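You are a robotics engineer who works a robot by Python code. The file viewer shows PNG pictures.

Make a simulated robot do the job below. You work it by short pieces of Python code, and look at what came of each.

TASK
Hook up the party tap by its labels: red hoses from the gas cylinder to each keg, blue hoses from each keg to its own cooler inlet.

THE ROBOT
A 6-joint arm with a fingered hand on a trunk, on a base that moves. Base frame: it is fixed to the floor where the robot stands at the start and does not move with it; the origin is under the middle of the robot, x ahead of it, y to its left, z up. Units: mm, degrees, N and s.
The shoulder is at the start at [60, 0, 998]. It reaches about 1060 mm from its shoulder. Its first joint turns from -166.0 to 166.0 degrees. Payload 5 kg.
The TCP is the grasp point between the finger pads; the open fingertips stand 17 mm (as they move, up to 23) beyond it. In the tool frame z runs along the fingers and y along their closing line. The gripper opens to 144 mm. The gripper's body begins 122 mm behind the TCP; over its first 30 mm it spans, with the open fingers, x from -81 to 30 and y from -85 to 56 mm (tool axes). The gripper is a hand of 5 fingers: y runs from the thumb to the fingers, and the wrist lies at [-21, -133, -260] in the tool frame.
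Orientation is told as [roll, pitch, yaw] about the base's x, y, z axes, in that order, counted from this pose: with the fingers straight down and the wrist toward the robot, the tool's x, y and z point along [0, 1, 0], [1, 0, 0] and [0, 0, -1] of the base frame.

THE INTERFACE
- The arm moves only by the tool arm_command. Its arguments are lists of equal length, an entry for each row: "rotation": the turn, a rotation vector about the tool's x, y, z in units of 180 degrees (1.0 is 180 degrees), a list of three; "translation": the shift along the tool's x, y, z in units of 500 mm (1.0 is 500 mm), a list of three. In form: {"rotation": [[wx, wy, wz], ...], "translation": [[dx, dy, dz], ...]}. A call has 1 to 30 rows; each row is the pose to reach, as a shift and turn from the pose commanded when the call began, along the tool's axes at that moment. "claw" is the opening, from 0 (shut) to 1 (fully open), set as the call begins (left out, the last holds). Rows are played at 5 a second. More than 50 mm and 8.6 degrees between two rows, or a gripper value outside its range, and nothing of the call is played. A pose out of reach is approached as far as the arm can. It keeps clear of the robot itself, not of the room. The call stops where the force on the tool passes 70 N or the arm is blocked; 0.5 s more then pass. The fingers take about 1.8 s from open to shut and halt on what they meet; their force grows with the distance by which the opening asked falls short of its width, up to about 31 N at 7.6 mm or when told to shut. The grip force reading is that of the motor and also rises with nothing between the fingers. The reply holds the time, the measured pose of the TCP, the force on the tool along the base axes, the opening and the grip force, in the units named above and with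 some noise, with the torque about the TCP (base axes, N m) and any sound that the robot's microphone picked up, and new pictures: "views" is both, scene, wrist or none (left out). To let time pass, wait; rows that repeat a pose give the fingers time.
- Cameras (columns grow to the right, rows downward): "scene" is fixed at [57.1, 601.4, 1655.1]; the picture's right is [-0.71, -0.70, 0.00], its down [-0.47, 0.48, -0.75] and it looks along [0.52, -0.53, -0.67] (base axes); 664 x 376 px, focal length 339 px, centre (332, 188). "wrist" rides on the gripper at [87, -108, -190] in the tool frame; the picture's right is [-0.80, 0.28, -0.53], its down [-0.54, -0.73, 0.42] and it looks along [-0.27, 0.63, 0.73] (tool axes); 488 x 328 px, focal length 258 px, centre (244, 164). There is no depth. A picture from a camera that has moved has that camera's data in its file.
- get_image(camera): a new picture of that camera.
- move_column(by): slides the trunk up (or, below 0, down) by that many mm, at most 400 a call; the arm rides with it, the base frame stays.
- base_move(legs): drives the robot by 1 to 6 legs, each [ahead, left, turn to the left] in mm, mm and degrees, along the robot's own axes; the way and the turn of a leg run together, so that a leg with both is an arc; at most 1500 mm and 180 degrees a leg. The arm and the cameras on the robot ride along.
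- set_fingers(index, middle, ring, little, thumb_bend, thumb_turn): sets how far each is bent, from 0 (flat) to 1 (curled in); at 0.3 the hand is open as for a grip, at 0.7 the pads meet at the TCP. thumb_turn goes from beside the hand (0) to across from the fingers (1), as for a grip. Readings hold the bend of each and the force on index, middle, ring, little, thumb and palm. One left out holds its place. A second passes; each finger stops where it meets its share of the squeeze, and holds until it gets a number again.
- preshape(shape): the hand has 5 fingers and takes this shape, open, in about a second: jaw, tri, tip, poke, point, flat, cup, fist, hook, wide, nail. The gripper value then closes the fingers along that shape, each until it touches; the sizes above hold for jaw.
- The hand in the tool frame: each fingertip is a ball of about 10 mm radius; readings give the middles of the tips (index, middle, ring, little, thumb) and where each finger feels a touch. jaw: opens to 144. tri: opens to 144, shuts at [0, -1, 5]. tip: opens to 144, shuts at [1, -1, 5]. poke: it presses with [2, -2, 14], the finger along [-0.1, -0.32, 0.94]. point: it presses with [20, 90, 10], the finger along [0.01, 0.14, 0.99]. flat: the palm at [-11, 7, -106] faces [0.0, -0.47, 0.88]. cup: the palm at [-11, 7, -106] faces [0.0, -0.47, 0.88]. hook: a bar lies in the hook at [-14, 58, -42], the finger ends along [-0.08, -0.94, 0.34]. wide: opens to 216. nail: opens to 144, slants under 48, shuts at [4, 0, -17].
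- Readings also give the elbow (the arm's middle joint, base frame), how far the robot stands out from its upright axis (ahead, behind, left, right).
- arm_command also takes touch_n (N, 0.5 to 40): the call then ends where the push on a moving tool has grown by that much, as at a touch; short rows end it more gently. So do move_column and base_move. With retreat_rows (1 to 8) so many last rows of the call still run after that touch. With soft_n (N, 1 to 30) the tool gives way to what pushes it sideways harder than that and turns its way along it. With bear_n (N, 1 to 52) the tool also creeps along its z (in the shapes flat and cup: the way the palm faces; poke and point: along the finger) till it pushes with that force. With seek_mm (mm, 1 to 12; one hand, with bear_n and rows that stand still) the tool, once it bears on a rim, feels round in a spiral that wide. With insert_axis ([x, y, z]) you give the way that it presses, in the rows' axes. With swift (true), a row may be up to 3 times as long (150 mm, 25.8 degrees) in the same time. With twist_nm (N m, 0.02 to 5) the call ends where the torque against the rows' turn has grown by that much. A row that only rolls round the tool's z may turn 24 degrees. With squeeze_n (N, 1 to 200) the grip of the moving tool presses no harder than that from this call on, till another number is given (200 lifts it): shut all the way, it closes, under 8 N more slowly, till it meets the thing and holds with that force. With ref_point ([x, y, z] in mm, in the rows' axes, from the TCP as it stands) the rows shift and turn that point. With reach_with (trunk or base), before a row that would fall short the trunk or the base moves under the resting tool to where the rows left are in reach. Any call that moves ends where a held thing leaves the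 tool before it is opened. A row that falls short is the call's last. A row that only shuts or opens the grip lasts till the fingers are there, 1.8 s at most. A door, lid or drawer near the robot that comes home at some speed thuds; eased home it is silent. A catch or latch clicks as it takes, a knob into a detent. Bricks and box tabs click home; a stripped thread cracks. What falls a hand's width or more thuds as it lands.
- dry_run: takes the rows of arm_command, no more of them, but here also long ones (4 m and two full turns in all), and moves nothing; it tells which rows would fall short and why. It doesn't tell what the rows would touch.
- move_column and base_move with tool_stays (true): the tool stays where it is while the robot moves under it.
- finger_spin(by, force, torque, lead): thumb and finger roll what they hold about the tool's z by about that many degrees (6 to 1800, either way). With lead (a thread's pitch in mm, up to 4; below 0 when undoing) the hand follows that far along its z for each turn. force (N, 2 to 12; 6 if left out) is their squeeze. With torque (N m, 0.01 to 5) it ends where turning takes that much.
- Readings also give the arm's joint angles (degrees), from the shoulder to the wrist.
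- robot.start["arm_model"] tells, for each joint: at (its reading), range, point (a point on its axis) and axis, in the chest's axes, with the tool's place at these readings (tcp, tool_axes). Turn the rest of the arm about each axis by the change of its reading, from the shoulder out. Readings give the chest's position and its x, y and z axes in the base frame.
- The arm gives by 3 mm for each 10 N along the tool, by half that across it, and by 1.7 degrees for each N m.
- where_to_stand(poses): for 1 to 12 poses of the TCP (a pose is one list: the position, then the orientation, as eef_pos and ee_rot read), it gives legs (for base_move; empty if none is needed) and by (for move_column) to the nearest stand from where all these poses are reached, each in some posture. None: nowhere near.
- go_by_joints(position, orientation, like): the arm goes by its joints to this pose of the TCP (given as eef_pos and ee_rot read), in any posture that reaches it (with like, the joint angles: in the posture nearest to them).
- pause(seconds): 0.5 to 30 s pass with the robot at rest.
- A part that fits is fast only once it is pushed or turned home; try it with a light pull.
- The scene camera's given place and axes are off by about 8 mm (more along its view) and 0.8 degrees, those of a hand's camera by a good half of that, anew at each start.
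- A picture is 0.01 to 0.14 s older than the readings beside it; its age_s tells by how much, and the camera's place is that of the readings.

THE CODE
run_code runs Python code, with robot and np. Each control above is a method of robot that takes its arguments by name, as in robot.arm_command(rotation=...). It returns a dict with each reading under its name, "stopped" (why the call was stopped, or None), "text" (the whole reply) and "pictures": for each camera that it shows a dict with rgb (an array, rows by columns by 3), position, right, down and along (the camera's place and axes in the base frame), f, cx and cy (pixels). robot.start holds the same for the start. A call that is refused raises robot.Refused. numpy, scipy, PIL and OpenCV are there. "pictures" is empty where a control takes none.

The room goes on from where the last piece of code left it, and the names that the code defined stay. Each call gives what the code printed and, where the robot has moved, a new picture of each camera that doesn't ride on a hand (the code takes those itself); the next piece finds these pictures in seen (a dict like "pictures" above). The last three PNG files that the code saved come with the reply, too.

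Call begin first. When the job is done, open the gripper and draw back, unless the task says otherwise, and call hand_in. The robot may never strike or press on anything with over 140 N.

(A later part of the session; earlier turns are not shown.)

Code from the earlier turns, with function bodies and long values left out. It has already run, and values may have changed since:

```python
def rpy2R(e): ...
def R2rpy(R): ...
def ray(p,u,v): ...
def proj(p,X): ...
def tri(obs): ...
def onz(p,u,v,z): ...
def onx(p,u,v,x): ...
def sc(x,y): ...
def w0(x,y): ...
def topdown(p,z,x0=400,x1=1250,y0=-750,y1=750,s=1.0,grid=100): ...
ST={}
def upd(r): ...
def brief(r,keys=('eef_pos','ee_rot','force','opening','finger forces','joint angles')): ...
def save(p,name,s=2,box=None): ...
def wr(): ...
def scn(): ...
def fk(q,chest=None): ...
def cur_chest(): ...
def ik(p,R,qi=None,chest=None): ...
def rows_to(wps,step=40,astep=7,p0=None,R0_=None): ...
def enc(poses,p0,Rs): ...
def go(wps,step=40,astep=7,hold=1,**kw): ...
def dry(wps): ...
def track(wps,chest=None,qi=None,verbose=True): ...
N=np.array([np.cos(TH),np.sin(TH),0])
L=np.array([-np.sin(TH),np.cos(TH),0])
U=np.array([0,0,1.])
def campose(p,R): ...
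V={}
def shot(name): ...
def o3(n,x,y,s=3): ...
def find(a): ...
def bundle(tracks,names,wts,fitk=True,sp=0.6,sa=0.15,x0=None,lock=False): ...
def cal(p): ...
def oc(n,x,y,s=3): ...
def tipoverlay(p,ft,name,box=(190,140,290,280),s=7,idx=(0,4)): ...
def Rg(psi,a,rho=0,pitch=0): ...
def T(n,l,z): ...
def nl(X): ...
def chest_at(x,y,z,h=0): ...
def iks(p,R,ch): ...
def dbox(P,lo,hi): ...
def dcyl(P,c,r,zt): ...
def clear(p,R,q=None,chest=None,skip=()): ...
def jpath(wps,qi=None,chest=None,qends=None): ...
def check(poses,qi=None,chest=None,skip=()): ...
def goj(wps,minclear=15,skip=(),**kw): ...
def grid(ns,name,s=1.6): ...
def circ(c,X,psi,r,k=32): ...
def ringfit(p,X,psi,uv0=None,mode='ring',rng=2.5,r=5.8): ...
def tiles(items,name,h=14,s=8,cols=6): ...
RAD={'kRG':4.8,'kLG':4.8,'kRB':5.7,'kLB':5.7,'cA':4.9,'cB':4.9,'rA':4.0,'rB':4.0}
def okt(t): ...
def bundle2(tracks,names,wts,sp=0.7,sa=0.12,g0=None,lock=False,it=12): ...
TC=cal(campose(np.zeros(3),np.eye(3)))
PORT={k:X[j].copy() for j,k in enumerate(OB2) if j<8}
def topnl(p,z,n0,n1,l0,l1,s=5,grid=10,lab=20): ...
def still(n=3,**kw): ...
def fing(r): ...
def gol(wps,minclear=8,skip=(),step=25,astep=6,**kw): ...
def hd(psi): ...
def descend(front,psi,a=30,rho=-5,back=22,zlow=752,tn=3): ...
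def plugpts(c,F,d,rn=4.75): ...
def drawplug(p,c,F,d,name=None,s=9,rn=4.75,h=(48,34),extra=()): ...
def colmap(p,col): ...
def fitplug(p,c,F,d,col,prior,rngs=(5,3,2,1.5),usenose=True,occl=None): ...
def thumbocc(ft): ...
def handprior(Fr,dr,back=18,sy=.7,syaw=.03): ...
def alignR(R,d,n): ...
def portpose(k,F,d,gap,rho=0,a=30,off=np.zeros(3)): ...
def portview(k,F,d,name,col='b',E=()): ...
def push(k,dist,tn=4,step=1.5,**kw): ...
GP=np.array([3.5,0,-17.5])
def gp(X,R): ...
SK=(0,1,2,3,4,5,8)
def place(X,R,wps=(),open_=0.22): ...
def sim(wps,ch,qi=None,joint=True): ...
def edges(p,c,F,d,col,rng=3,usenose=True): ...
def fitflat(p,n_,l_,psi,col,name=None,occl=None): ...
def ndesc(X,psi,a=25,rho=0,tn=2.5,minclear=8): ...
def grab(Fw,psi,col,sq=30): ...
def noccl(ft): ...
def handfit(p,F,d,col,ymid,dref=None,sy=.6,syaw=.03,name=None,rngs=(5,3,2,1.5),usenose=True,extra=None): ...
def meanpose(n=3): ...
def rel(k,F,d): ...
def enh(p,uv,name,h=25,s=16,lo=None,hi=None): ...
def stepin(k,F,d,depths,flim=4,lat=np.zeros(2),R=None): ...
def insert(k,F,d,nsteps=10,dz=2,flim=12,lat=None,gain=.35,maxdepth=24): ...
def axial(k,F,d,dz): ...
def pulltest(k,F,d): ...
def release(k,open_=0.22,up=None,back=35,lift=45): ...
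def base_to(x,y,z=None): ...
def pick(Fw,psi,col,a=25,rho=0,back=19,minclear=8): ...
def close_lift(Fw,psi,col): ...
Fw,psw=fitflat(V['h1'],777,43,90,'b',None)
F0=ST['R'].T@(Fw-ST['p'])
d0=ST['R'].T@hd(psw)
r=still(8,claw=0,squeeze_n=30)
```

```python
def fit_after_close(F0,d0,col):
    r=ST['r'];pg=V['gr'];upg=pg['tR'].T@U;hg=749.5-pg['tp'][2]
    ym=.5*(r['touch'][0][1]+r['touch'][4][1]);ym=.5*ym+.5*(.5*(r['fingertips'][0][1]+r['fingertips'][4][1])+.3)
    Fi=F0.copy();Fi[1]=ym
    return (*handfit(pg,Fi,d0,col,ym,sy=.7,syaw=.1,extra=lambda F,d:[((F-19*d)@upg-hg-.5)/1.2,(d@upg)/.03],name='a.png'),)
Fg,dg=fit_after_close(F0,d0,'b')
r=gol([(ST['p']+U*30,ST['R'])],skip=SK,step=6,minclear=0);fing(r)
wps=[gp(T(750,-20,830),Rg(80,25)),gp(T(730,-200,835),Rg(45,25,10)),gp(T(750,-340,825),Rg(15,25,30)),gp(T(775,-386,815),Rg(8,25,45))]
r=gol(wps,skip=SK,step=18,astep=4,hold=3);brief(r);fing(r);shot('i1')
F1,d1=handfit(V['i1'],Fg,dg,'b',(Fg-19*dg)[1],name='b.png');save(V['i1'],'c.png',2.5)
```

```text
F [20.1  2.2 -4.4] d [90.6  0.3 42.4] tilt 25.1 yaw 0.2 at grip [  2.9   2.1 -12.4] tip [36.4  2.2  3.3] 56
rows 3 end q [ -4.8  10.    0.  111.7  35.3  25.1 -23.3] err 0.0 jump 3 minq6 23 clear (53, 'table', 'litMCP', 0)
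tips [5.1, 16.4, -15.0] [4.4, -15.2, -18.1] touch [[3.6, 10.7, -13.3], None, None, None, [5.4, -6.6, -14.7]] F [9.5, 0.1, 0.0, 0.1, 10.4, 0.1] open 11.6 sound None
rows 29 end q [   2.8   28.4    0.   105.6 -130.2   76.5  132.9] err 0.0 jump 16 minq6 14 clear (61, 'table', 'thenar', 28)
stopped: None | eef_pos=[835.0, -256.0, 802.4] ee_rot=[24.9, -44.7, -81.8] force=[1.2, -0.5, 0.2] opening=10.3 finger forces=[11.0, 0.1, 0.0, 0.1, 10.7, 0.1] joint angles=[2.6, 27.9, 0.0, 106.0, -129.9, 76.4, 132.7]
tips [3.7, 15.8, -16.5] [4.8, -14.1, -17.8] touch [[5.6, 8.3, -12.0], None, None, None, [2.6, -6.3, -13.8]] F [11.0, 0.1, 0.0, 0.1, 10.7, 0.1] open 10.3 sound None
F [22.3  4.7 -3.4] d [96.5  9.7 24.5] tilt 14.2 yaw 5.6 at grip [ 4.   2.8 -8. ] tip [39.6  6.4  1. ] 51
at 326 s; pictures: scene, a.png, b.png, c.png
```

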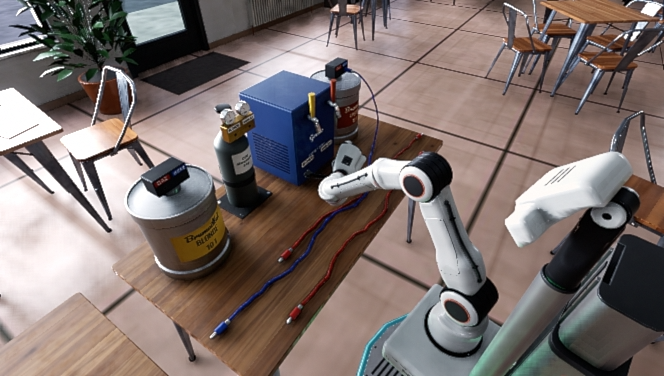

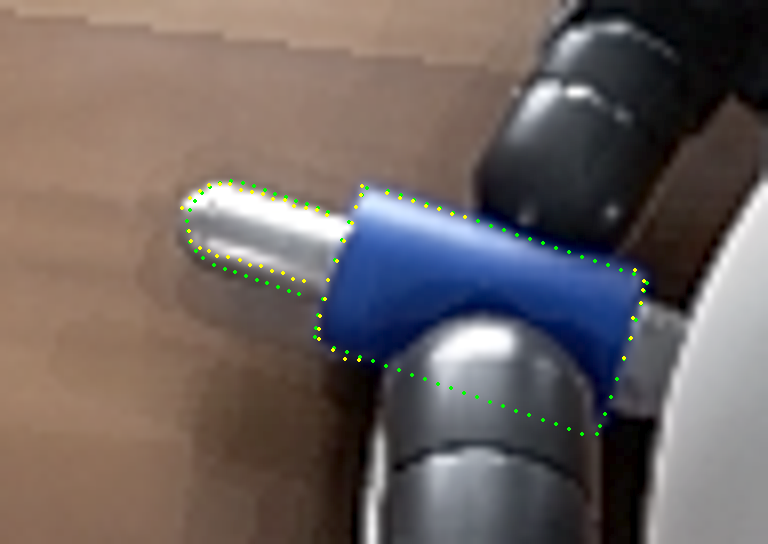

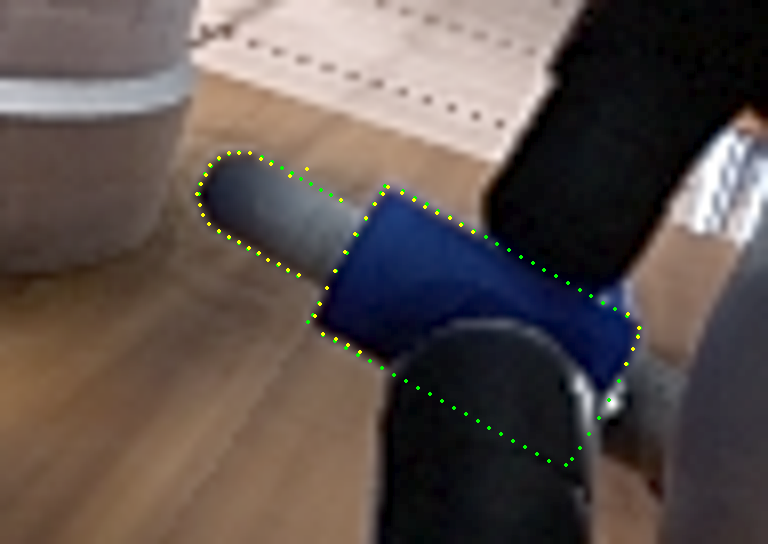

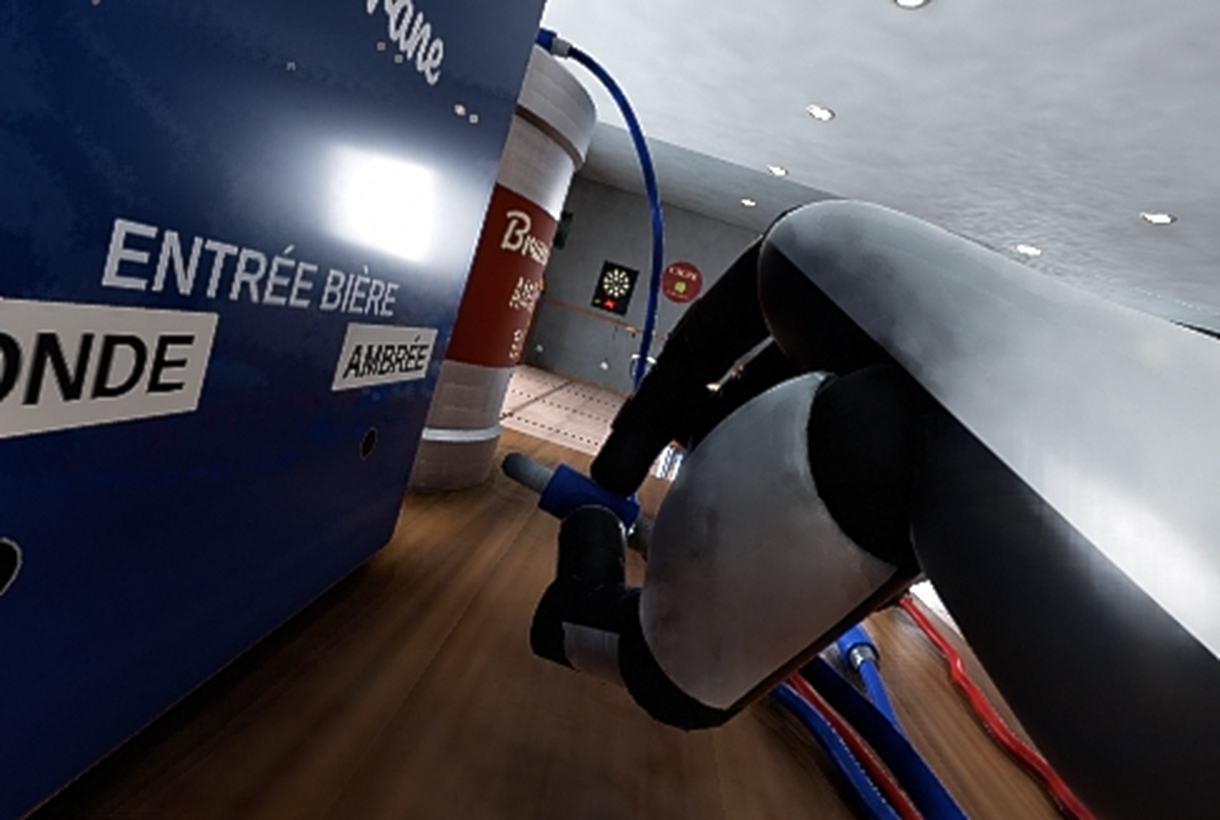

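```python
for ym,dy,sw in ((1.0,0.0,.02),(1.0,.05,.03),(1.0,.05,.3),(2.,.05,.3),(0.,.05,.3)):
    handfit(V['i1'],F1,d1,'b',ym,dref=np.array([.96,dy,.25]),sy=.3,syaw=sw,rngs=(2,1.5))
F1,d1=handfit(V['i1'],F1,d1,'b',1.2,dref=np.array([.96,.05,.25]),sy=.4,syaw=.04,rngs=(2,1.5))
for rho in (45,55,60):
    check(rows_to([portpose('cA',F1,d1,8,rho,20),portpose('cA',F1,d1,-19,rho,20)],10,4),skip=SK)
save(scn(),'a.png',6,(280,80,460,240))
```

```text
F [22.7  3.7 -4.8] d [96.  11.  25.7] tilt 15.0 yaw 6.3 at grip [ 4.4  1.7 -9.7] tip [40.   5.7 -0.2] 51
F [22.7  3.7 -4.9] d [95.8 11.4 26.2] tilt 15.3 yaw 6.6 at grip [ 4.5  1.5 -9.8] tip [39.9  5.8 -0.2] 51
F [22.6  3.7 -5. ] d [95.5 12.  27. ] tilt 15.8 yaw 6.9 at grip [  4.5   1.4 -10.1] tip [39.8  5.8 -0.1] 50
F [22.4  4.3 -3.9] d [95.9 11.2 26. ] tilt 15.2 yaw 6.4 at grip [ 4.2  2.2 -8.9] tip [39.6  6.3  0.8] 51
F [22.8  3.1 -5.9] d [95.1 12.4 28.3] tilt 16.6 yaw 7.1 at grip [  4.8   0.8 -11.3] tip [40.   5.4 -0.8] 51
F [22.5  4.1 -4.2] d [96.  11.  25.7] tilt 15.0 yaw 6.3 at grip [ 4.3  2.  -9.1] tip [39.8  6.1  0.4] 51
rows 7 end q [   0.5   36.5    0.    88.7 -119.9   74.8  110.9] err 0.0 jump 5 minq6 75 clear (6, 'cooler', 'idxMCP', 6)
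rows 7 end q [  -0.5   40.2    0.    89.8 -132.8   84.9  112.4] err 0.0 jump 5 minq6 79 clear (7, 'cooler', 'idxMCP', 6)
rows 8 end q [  -0.7   42.4    0.    89.8 -139.1   90.4  112.1] err 0.0 jump 4 minq6 79 clear (7, 'cooler', 'idxMCP', 7)
at 326 s; pictures: a.png
```

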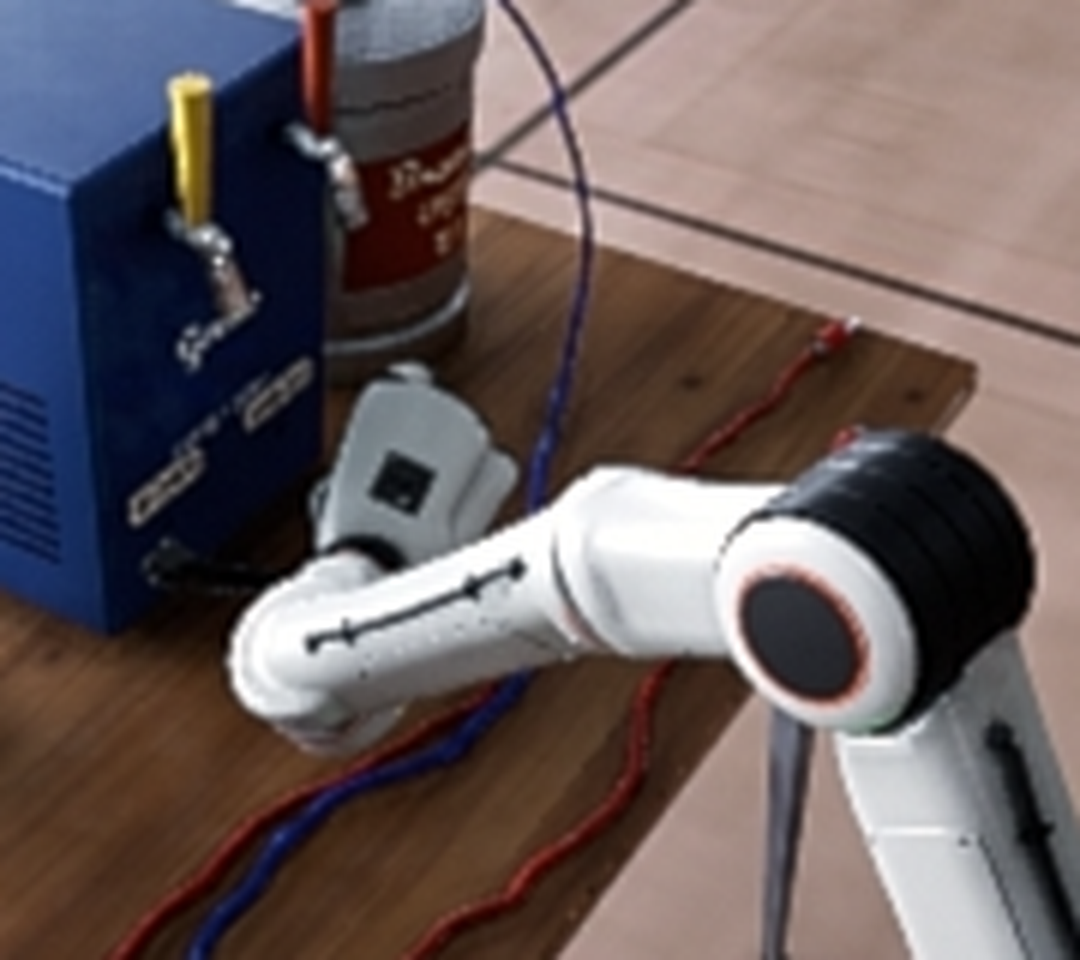

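```python
r=gol([portpose('cA',F1,d1,20,48,20),portpose('cA',F1,d1,7,48,20)],skip=SK,step=8,astep=3,hold=3,touch_n=4);brief(r);fing(r)
shot('i2');F1,d1=handfit(V['i2'],F1,d1,'b',1.2,dref=d1,sy=.4,syaw=.04,rngs=(3,2,1.5))
p,uv=portview('cA',F1,d1,'a.png')
```

```text
rows 6 end q [   0.6   34.     0.    95.1 -125.4   77.9  114.2] err 0.0 jump 4 minq6 77 clear (26, 'cooler', 'cam', 5)
stopped: None | eef_pos=[871.9, -245.8, 801.2] ee_rot=[8.9, -47.4, -70.9] force=[-0.4, 0.2, 0.6] opening=10.4 finger forces=[10.3, 0.0, 0.0, 0.0, 10.6, 0.0] joint angles=[0.5, 33.9, 0.0, 95.2, -125.4, 78.2, 114.6]
tips [3.7, 15.8, -16.5] [5.2, -14.6, -17.9] touch [[5.0, 8.6, -11.1], None, None, None, [2.8, -5.4, -13.8]] F [10.3, 0.0, 0.0, 0.0, 10.6, 0.0] open 10.4 sound None
F [22.3  3.1 -4.6] d [95.9  8.1 27.1] tilt 15.8 yaw 4.7 at grip [ 4.1  1.5 -9.7] tip [39.6  4.5  0.3] 53
ring seen [194.7 179.1] pred [192.2 180.5] score 0.06
tip rel port (n,left,up) [-5.8  0.1 -0.8] axis err deg (left,up) [ 0.5 -1.2]
at 329 s; pictures: scene, a.png
```

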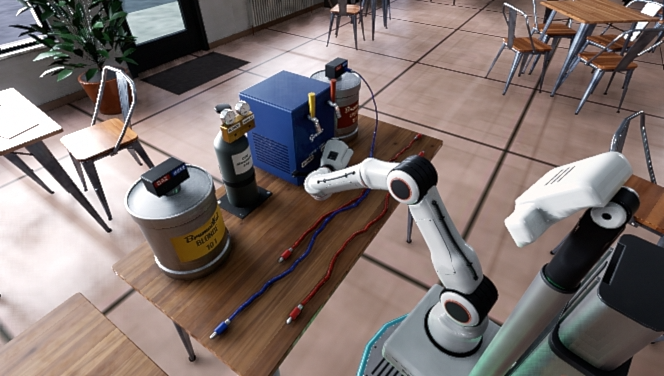

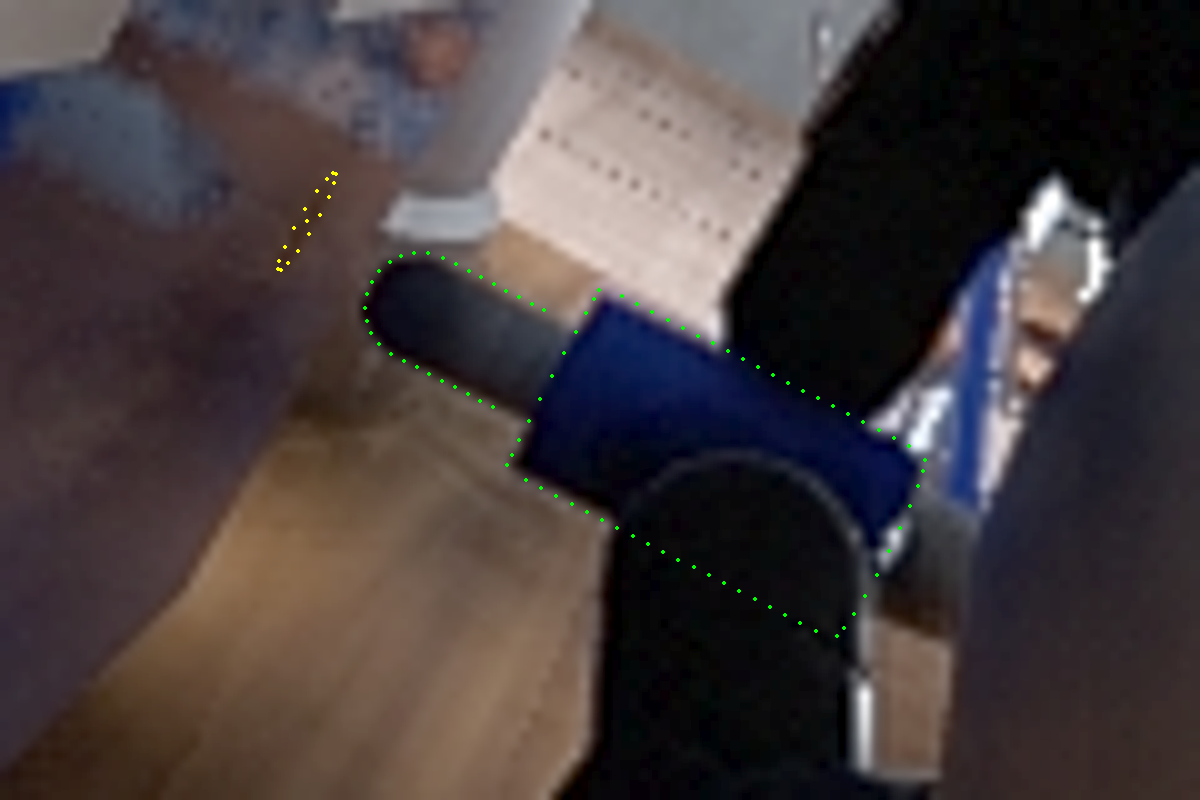

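```python
uv,A,s_=ringfit(V['i1'],PORT['cA'],10.4,None,'dark',rng=3,r=RAD['cA']);print(uv,proj(cal(V['i1']),PORT['cA']),s_)
r=insert('cA',F1,d1,1,dz=4,flim=2,lat=[0,.6])
r=insert('cA',F1,d1,8,dz=1.6,flim=4.5,gain=.5)
p,uv=portview('cA',F1,d1,'a.png')
```

```text
[147.5 177.3] [146.8 178. ] 0.8438495214275136
tip [-3.  -0.5  1.5] F [-0.   0.5 -0. ] open 10.5 ff 10.5 10.7 [5.0, 15.7, -15.9] [5.2, -14.6, -17.9]  
tip [-1.1  1.6  0.7] F [-0.1  0.2 -0.1] open 10.3 ff 9.8 10.9 [5.0, 15.7, -15.9] [4.3, -13.8, -18.2]  
tip [0.2 0.3 0.7] F [0.3 0.6 0.1] open 10.3 ff 9.8 10.8 [4.8, 15.6, -16.8] [4.3, -13.8, -18.2]  
tip [1.  0.7 0.5] F [ 0.3  0.5 -0.4] open 10.2 ff 9.8 10.8 [4.8, 15.6, -16.8] [4.3, -13.8, -18.2]  
tip [ 3.1 -1.1  0.9] F [ 0.4  0.1 -0.1] open 10.3 ff 9.5 10.9 [4.8, 15.6, -16.8] [4.3, -13.8, -18.2]  
tip [ 4.1 -1.3  0.9] F [-0.6  0.4  0.2] open 10.3 ff 9.8 10.4 [4.8, 15.6, -16.8] [4.3, -13.8, -18.2]  
tip [ 5.8 -2.6  1.4] F [-1.3 -1.1  1.2] open 9.6 ff 28.0 21.8 [7.4, 16.5, -15.7] [5.1, -13.1, -18.0]  
tip [ 6.6 -0.7  2.5] F [-3.3 -1.3  1.9] open 9.5 ff 27.9 26.3 [6.6, 16.3, -16.3] [3.9, -14.1, -17.8]  
tip [ 8.7 -1.2  0.5] F [-5.1 -0.2  1.8] open 9.5 ff 27.9 26.6 [6.6, 16.3, -16.3] [3.9, -14.1, -17.8]  
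ring seen [208.6 190. ] pred [207.7 191.2] score 0.61
tip rel port (n,left,up) [ 8.7 -1.2  0.5] axis err deg (left,up) [ 0.4 -1.1]
at 339 s; pictures: scene, a.png
```

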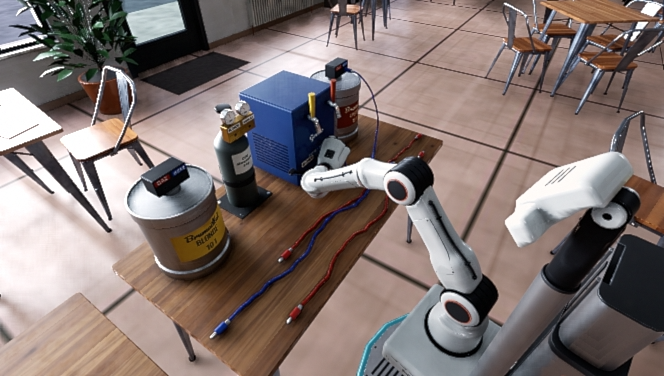

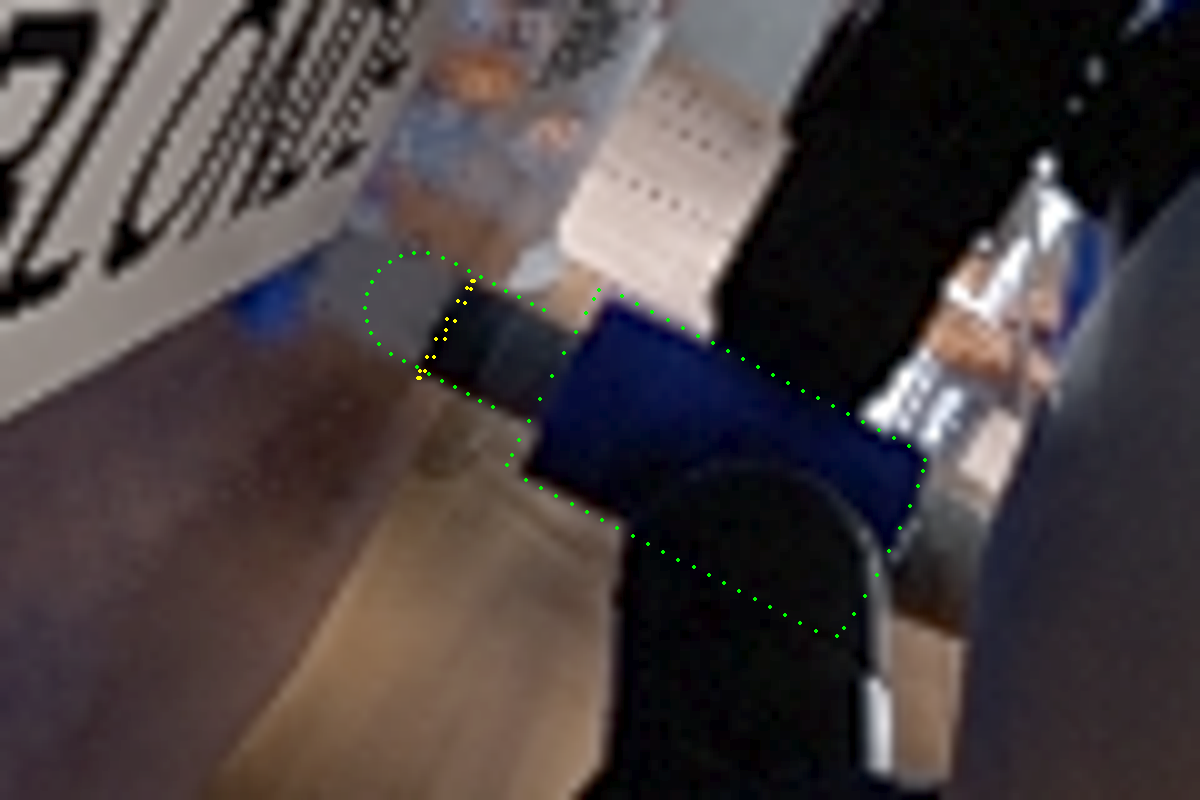

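```python
r=insert('cA',F1,d1,12,dz=1.6,flim=20,gain=.4,lat=[0,.7])
p,uv=portview('cA',F1,d1,'a.png')
```

```text
tip [ 9.8 -0.8  1.7] F [-5.7  0.2  0.1] open 9.5 ff 26.7 27.5 [6.6, 16.3, -16.3] [3.9, -14.1, -17.8]  
tip [11.9 -1.1  1.5] F [-5.9  0.  -0.5] open 9.5 ff 26.7 27.7 [6.6, 16.3, -16.3] [3.9, -14.1, -17.8]  
tip [13.9 -1.3  2. ] F [-5.7  0.2 -0.8] open 9.6 ff 26.2 29.3 [4.6, 15.7, -15.7] [3.9, -14.1, -17.8]  
tip [14.1 -1.8  1.7] F [-8.4  2.3 -1.1] open 9.6 ff 26.3 28.4 [4.6, 15.7, -15.7] [3.9, -14.1, -17.8]  
tip [14.  -0.6 -0.3] F [-11.3   1.5  -1.5] open 9.5 ff 26.5 28.2 [4.6, 15.7, -15.7] [3.9, -14.1, -17.8]  
tip [14.6 -0.4 -0.5] F [-12.9   1.1  -0.5] open 9.5 ff 26.9 27.8 [4.6, 15.7, -15.7] [3.9, -14.1, -17.8]  
tip [14.9 -0.2  0.8] F [-15.6   0.5  -1.8] open 9.5 ff 27.0 28.1 [4.6, 15.7, -15.7] [3.9, -14.1, -17.8]  
tip [18.4 -0.3 -0.1] F [-13.3  -0.6   0.3] open 9.5 ff 27.7 27.3 [4.6, 15.7, -15.7] [3.9, -14.1, -17.8]  
tip [19.1  0.1 -0.8] F [-12.7  -0.2   0.2] open 9.5 ff 27.8 27.3 [4.6, 15.7, -15.7] [3.9, -14.1, -17.8]  ['heard: snap']
ring seen [219.6 200.5] pred [220.2 197. ] score 0.37
tip rel port (n,left,up) [19.1  0.1 -0.8] axis err deg (left,up) [ 0.2 -1.1]
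at 349 s; pictures: scene, a.png
```

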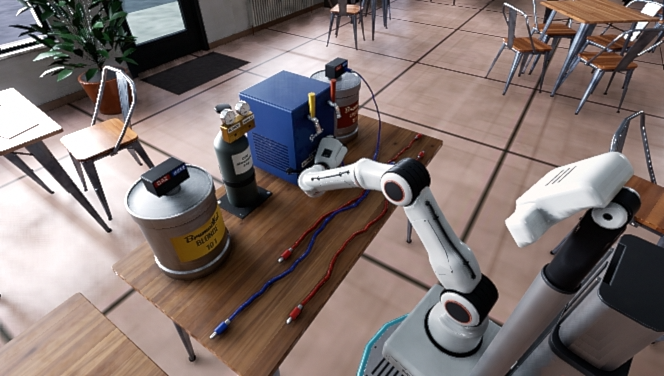

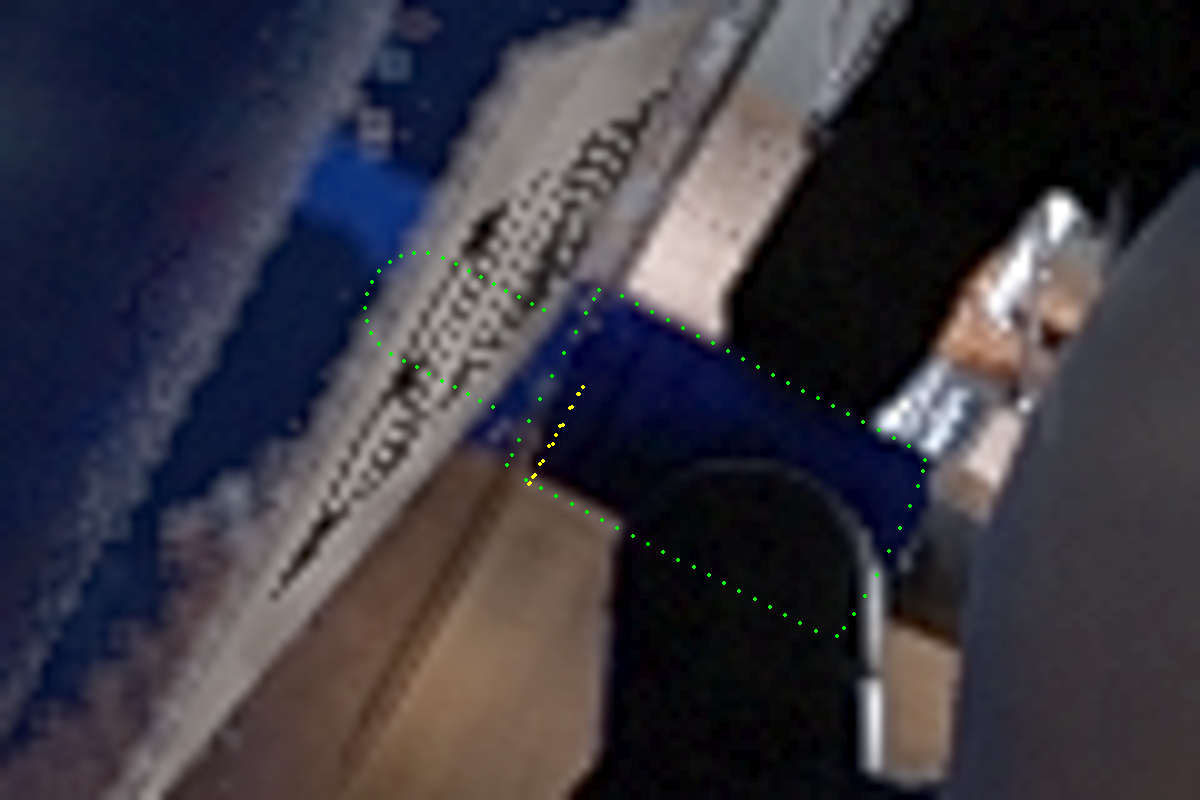

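```python
ok=pulltest('cA',F1,d1)
assert ok
r=release('cA',up=np.cos(np.radians(48))*U+np.sin(np.radians(48))*L,back=40,lift=50)
r=goj([gp(T(690,-300,880),Rg(60,20,10))]);shot('v1');save(V['v1'],'a.png',3)
r=goj([gp(T(640,60,830),Rg(98,22,0))]);shot('h1')
topnl(cal(V['h1']),749.5,600,760,20,200,s=6).save('b.png');save(scn(),'c.png',5,(230,70,470,290))
```

```text
dz 1 tip [20.5 -0.1 -0. ] F [-14.5   0.2   0.3]  
  dz -2 tip [20.3  0.1 -0.2] F [-9.  -1.6  0.5]  
  dz -2 tip [20.2  0.2 -0.1] F [-5.9 -1.4  0.6]  
  dz -2 tip [18.7 -0.6 -0. ] F [ 1.2 -1.3 -1.1]  
  dz -1.2 tip [18.5 -0.4  0.2] F [ 4.  -2.5 -2.5]  
  dz -1.2 tip [18.2 -0.4  0.3] F [ 6.5 -2.5 -2.4]  
  dz 1.8474462218032977 tip [18.4 -0.6  0.4] F [ 3.4 -0.9 -2.8]  
  dz 0.9591520196270787 tip [18.5 -0.6  0.5] F [-0.3 -0.9 -2.4]  
holds a pull: True
tips [2.3, 26.4, -15.8] [3.0, -26.8, -17.3] touch None F [0.1, 0.0, 0.0, 0.0, 0.0, 0.0] open 31.5 sound None
rows 8 end q [  -3.    28.3    0.    98.4 -123.1   81.   110.5] err 0.0 jump 2 minq6 78 clear (6, 'cooler', 'idxMCP', 0)
stopped: None | eef_pos=[850.9, -212.1, 836.9] ee_rot=[8.8, -47.4, -70.9] force=[0.0, -0.4, -0.6] opening=31.5 finger forces=[0.0, 0.0, 0.1, 0.0, 0.0, 0.0] joint angles=[-3.0, 28.3, 0.0, 98.6, -123.2, 80.9, 110.7]
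rows 19 end q [ 25.8  -1.9   0.  113.3  28.1  26.4 -24.1] err 0.0 jump 12 minq6 26 clear (-29, 'tapY', 'palm', 3)
Traceback (most recent call last):
  File "code77", line 5, in <module>
    r=goj([gp(T(690,-300,880),Rg(60,20,10))]);shot('v1');save(V['v1'],'a.png',3)
  File "code24", line 52, in goj
    assert w<3 and c>=minclear,'unsafe'
           ^^^^^^^^^^^^^^^^^^^
AssertionError: unsafe
at 363 s; pictures: scene
```

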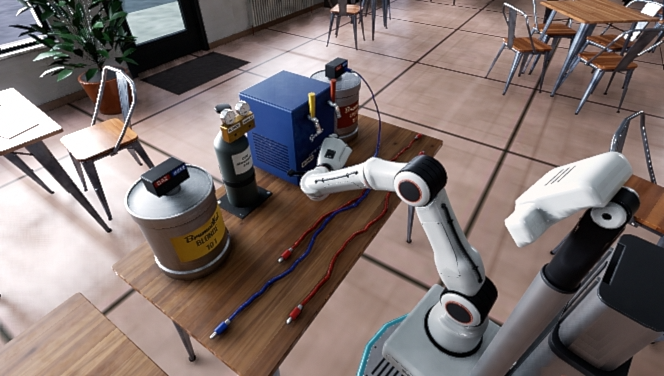

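```python
r=gol([(ST['p']-N*110+L*20+U*15,ST['R'])],skip=SK)
r=goj([gp(T(660,-300,880),Rg(60,20,10))]);shot('v1');save(V['v1'],'a.png',3)
r=goj([gp(T(640,60,830),Rg(98,22,0))]);shot('h1')
topnl(cal(V['h1']),749.5,600,760,20,200,s=6).save('b.png');save(scn(),'c.png',5,(230,70,470,290))
```

```text
rows 5 end q [  -3.7   11.7    0.   120.2 -125.2   82.8  115.1] err 0.0 jump 5 minq6 81 clear (35, 'tapY', 'palm', 0)
rows 20 end q [ 28.2  -5.4   0.  117.1  31.2  27.7 -29.1] err 0.0 jump 13 minq6 28 clear (35, 'tapY', 'cam', 9)
rows 11 end q [ -6.1 -11.1   0.  126.6  28.4  36.5 -30.7] err 0.0 jump 4 minq6 29 clear (58, 'table', 'idx', 10)
at 374 s; pictures: scene, a.png, b.png, c.png
```

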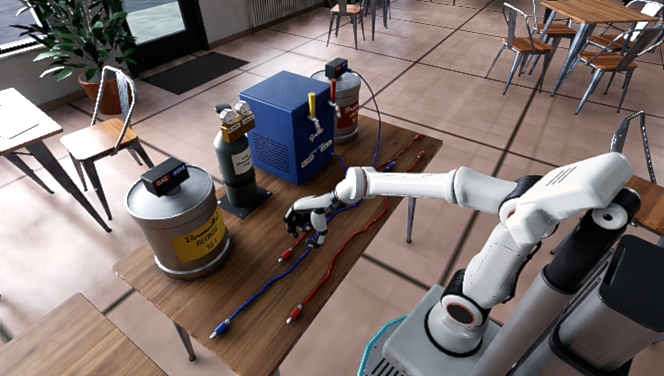

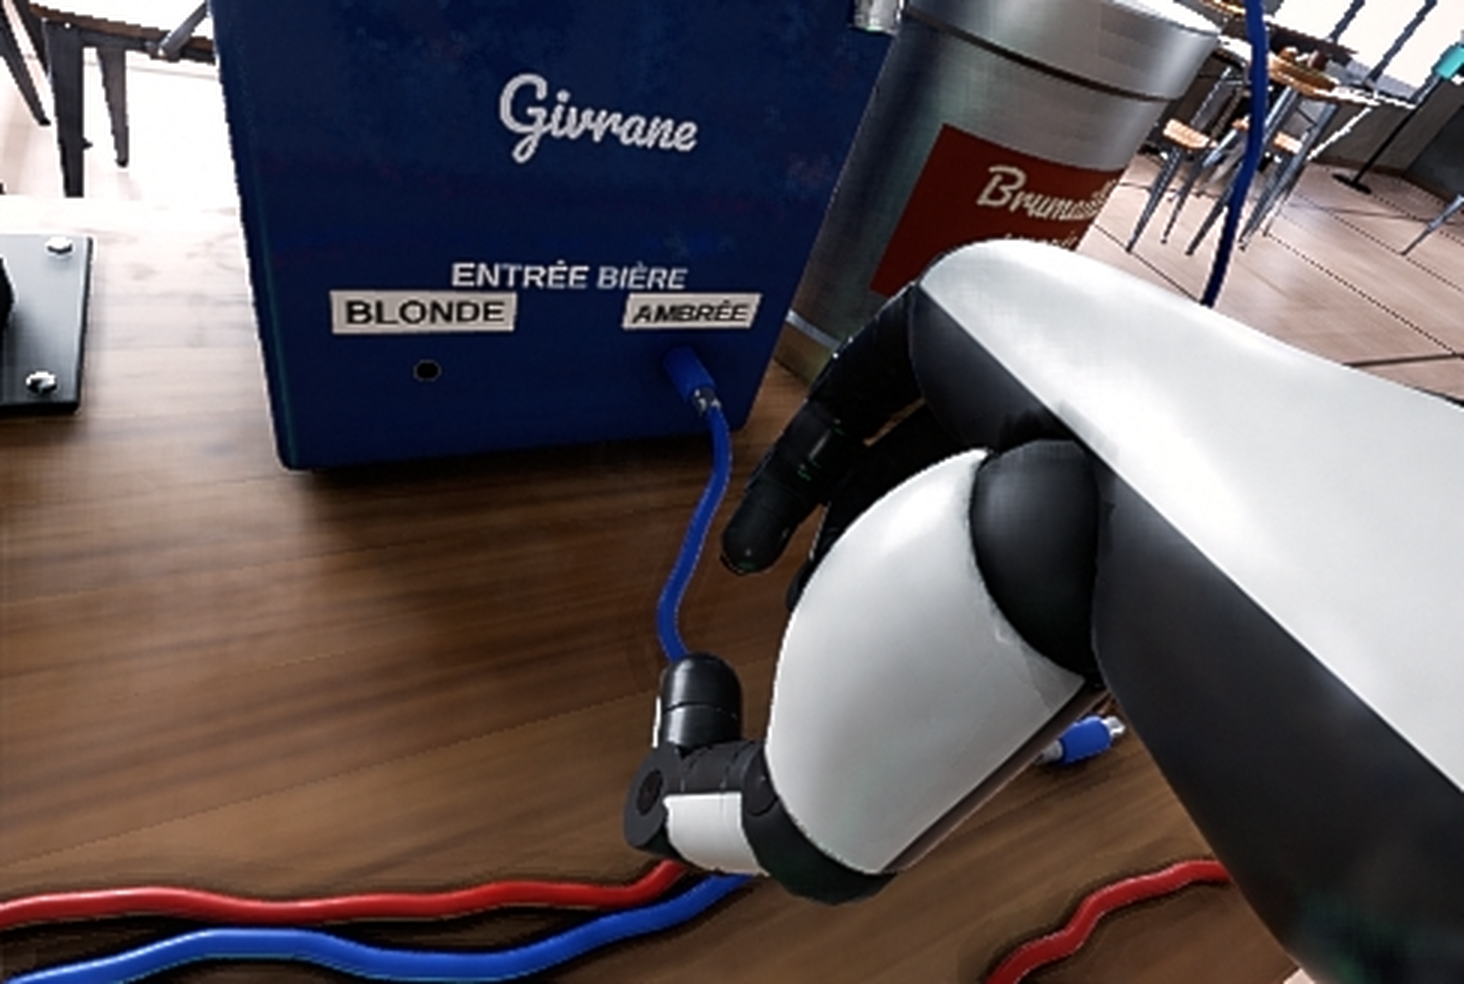

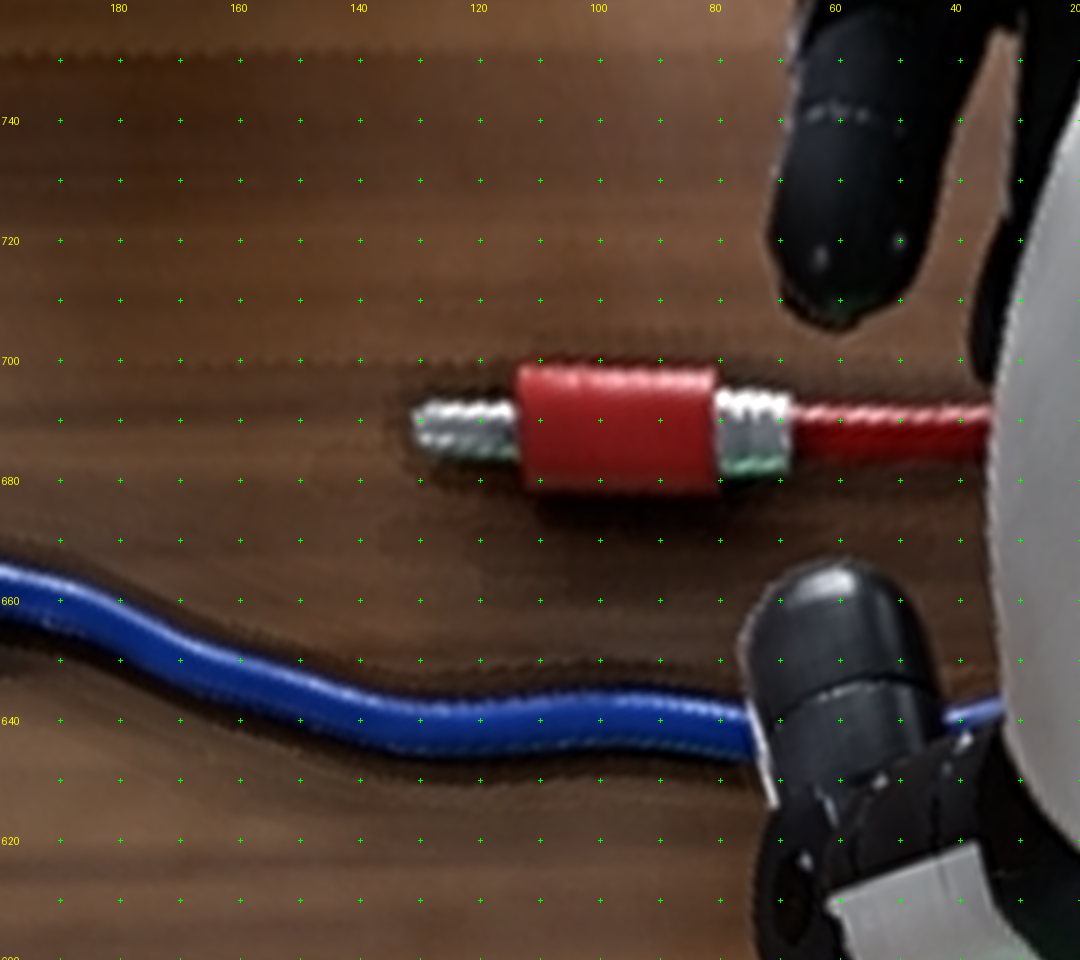

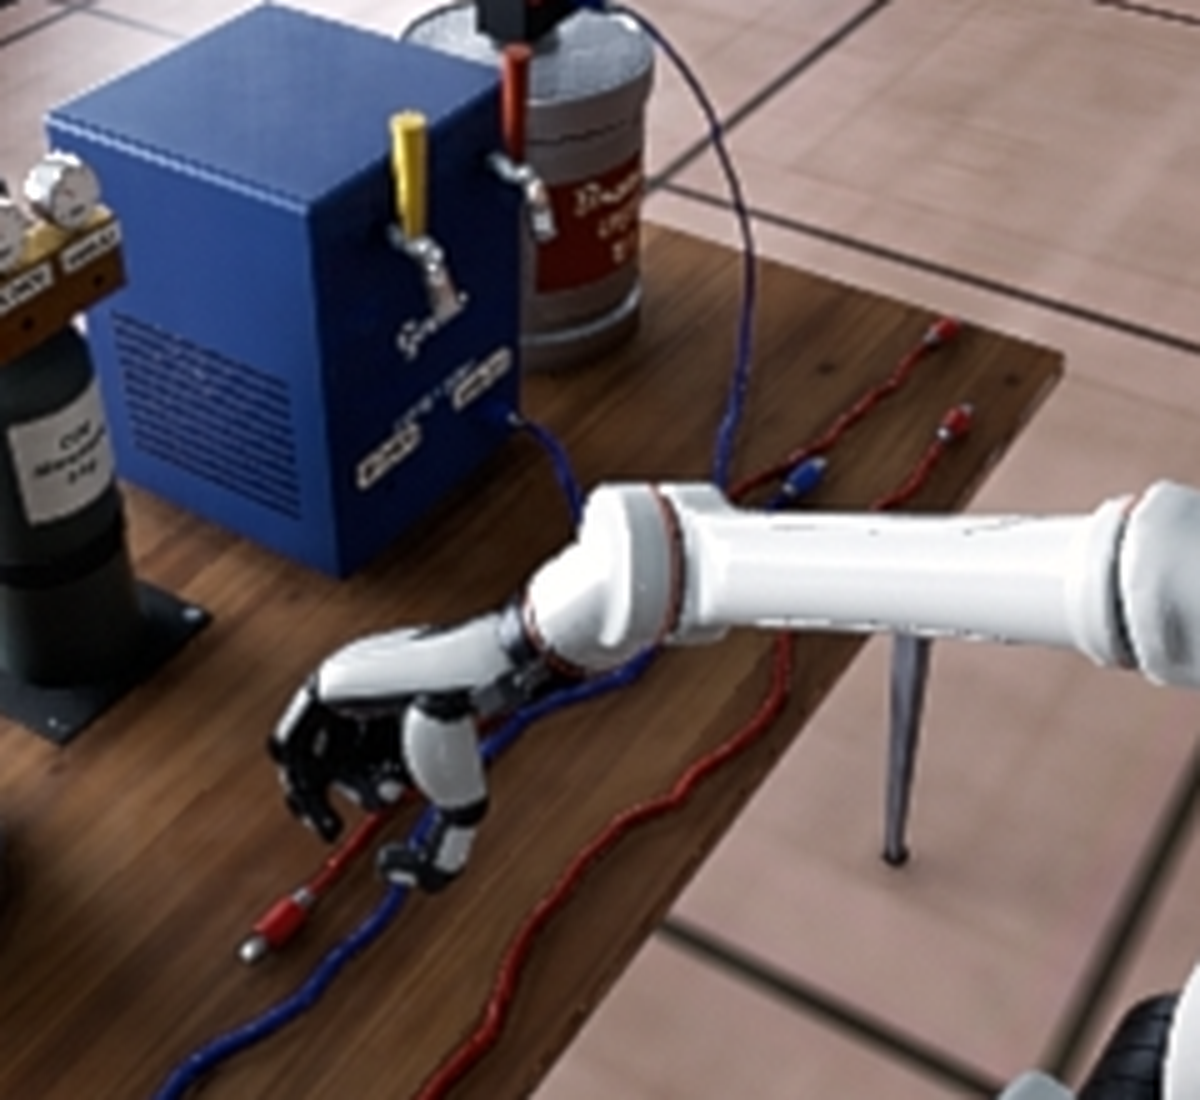

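```python
Fw,psw=fitflat(V['h1'],689,113,99,'r',None)
def seat():
    r=go([(ST['p']-U*1.0,ST['R'])],step=1,hold=3);fing(r);print(r['mean force'],nl(ST['p']+ST['R']@GP));return r
r=ndesc(Fw-19*hd(psw),psw-2,a=18,rho=-1.5)
r=seat()
shot('t');save(V['t'],'a.png',5,(150,130,320,300))
```

```text
front [687.8 112.5 749.5] psi 96.3 88
rows 7 end q [-14.5  -0.6   0.  122.2  16.5  24.7  -8.3] err 0.0 jump 4 minq6 25 clear (78, 'table', 'litMCP', 6)
rows 4 end q [-14.5   2.    0.  124.4  23.7  19.7 -13.3] err 0.0 jump 2 minq6 20 clear (46, 'table', 'litMCP', 3)
tips [2.3, 26.4, -15.8] [2.6, -26.9, -17.6] touch None F [0.0, 0.0, 0.0, 0.0, 0.0, 0.0] open 31.7 sound None
at [685.9  93.2 753.9] want [686.6  93.6 746. ] stopped in row 12: the force on the tool changed by as much as was asked; the commanded pose now lies on the row's line, as far along as the tool got
tips [2.3, 26.4, -15.8] [2.6, -26.9, -17.6] touch None F [0.0, 0.0, 0.1, 0.1, 0.1, 0.0] open 31.8 sound None
[0.03, 1.19, 2.86] [686.8  91.8 753.4]
at 381 s; pictures: scene, a.png
```

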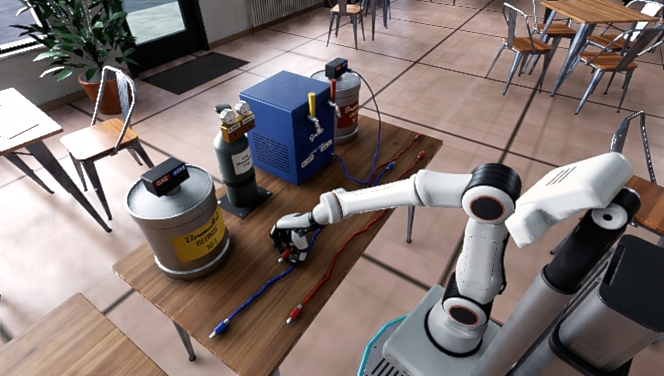

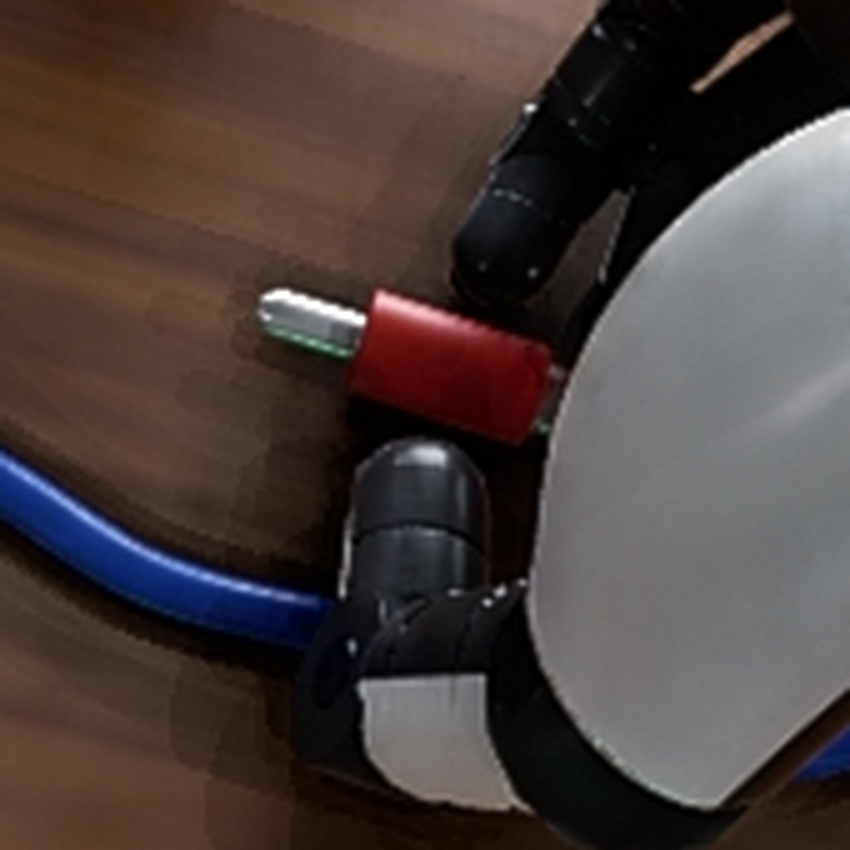

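```python
r=still(8,claw=0,squeeze_n=14);fing(r)
place(T(755,140,0),Rg(92,18),[gp(T(690,100,768),Rg(94,18))])
r=gol([gp(T(745,100,800),Rg(92,20))],skip=SK,hold=3);shot('h1')
Fw,psw=fitflat(V['h1'],757,158,94,'r','a.png')
topnl(cal(V['h1']),749.5,680,820,60,220,s=5).save('b.png')
```

```text
tips [5.2, 12.0, -16.1] [4.1, -19.5, -18.6] touch [[4.1, 4.4, -16.0], None, None, None, [3.7, -11.2, -16.7]] F [12.7, 0.0, 0.0, 0.0, 12.9, 0.0] open 9.3 sound None
rows 8 end q [-20.4  10.7   0.  111.8   3.8  19.8  12. ] err 0.0 jump 3 minq6 20 clear (62, 'table', 'litMCP', 0)
rows 2 end q [-20.4  11.7   0.  112.7   5.5  17.6  11.4] err 0.0 jump 1 minq6 18 clear (49, 'table', 'litMCP', 1)
down at [755.6 139.3 752.1]
tips [3.0, 26.7, -16.7] [2.2, -30.9, -18.0] touch [None, None, None, None, [-3.4, -23.3, -6.0]] F [0.0, 0.0, 0.1, 0.1, 2.0, 0.0] open 35.5 sound None
rows 4 end q [-20.2   8.3   0.  109.3   1.9  25.3  11.3] err 0.0 jump 2 minq6 20 clear (65, 'table', 'litMCP', 0)
rows 2 end q [-14.7   5.4   0.  113.1  14.6  25.5  -3.7] err 0.0 jump 8 minq6 25 clear (85, 'kegL', 'idxMCP', 0)
front [758.3 157.1 749.5] psi 88.7 86
at 393 s; pictures: scene, a.png, b.png
```

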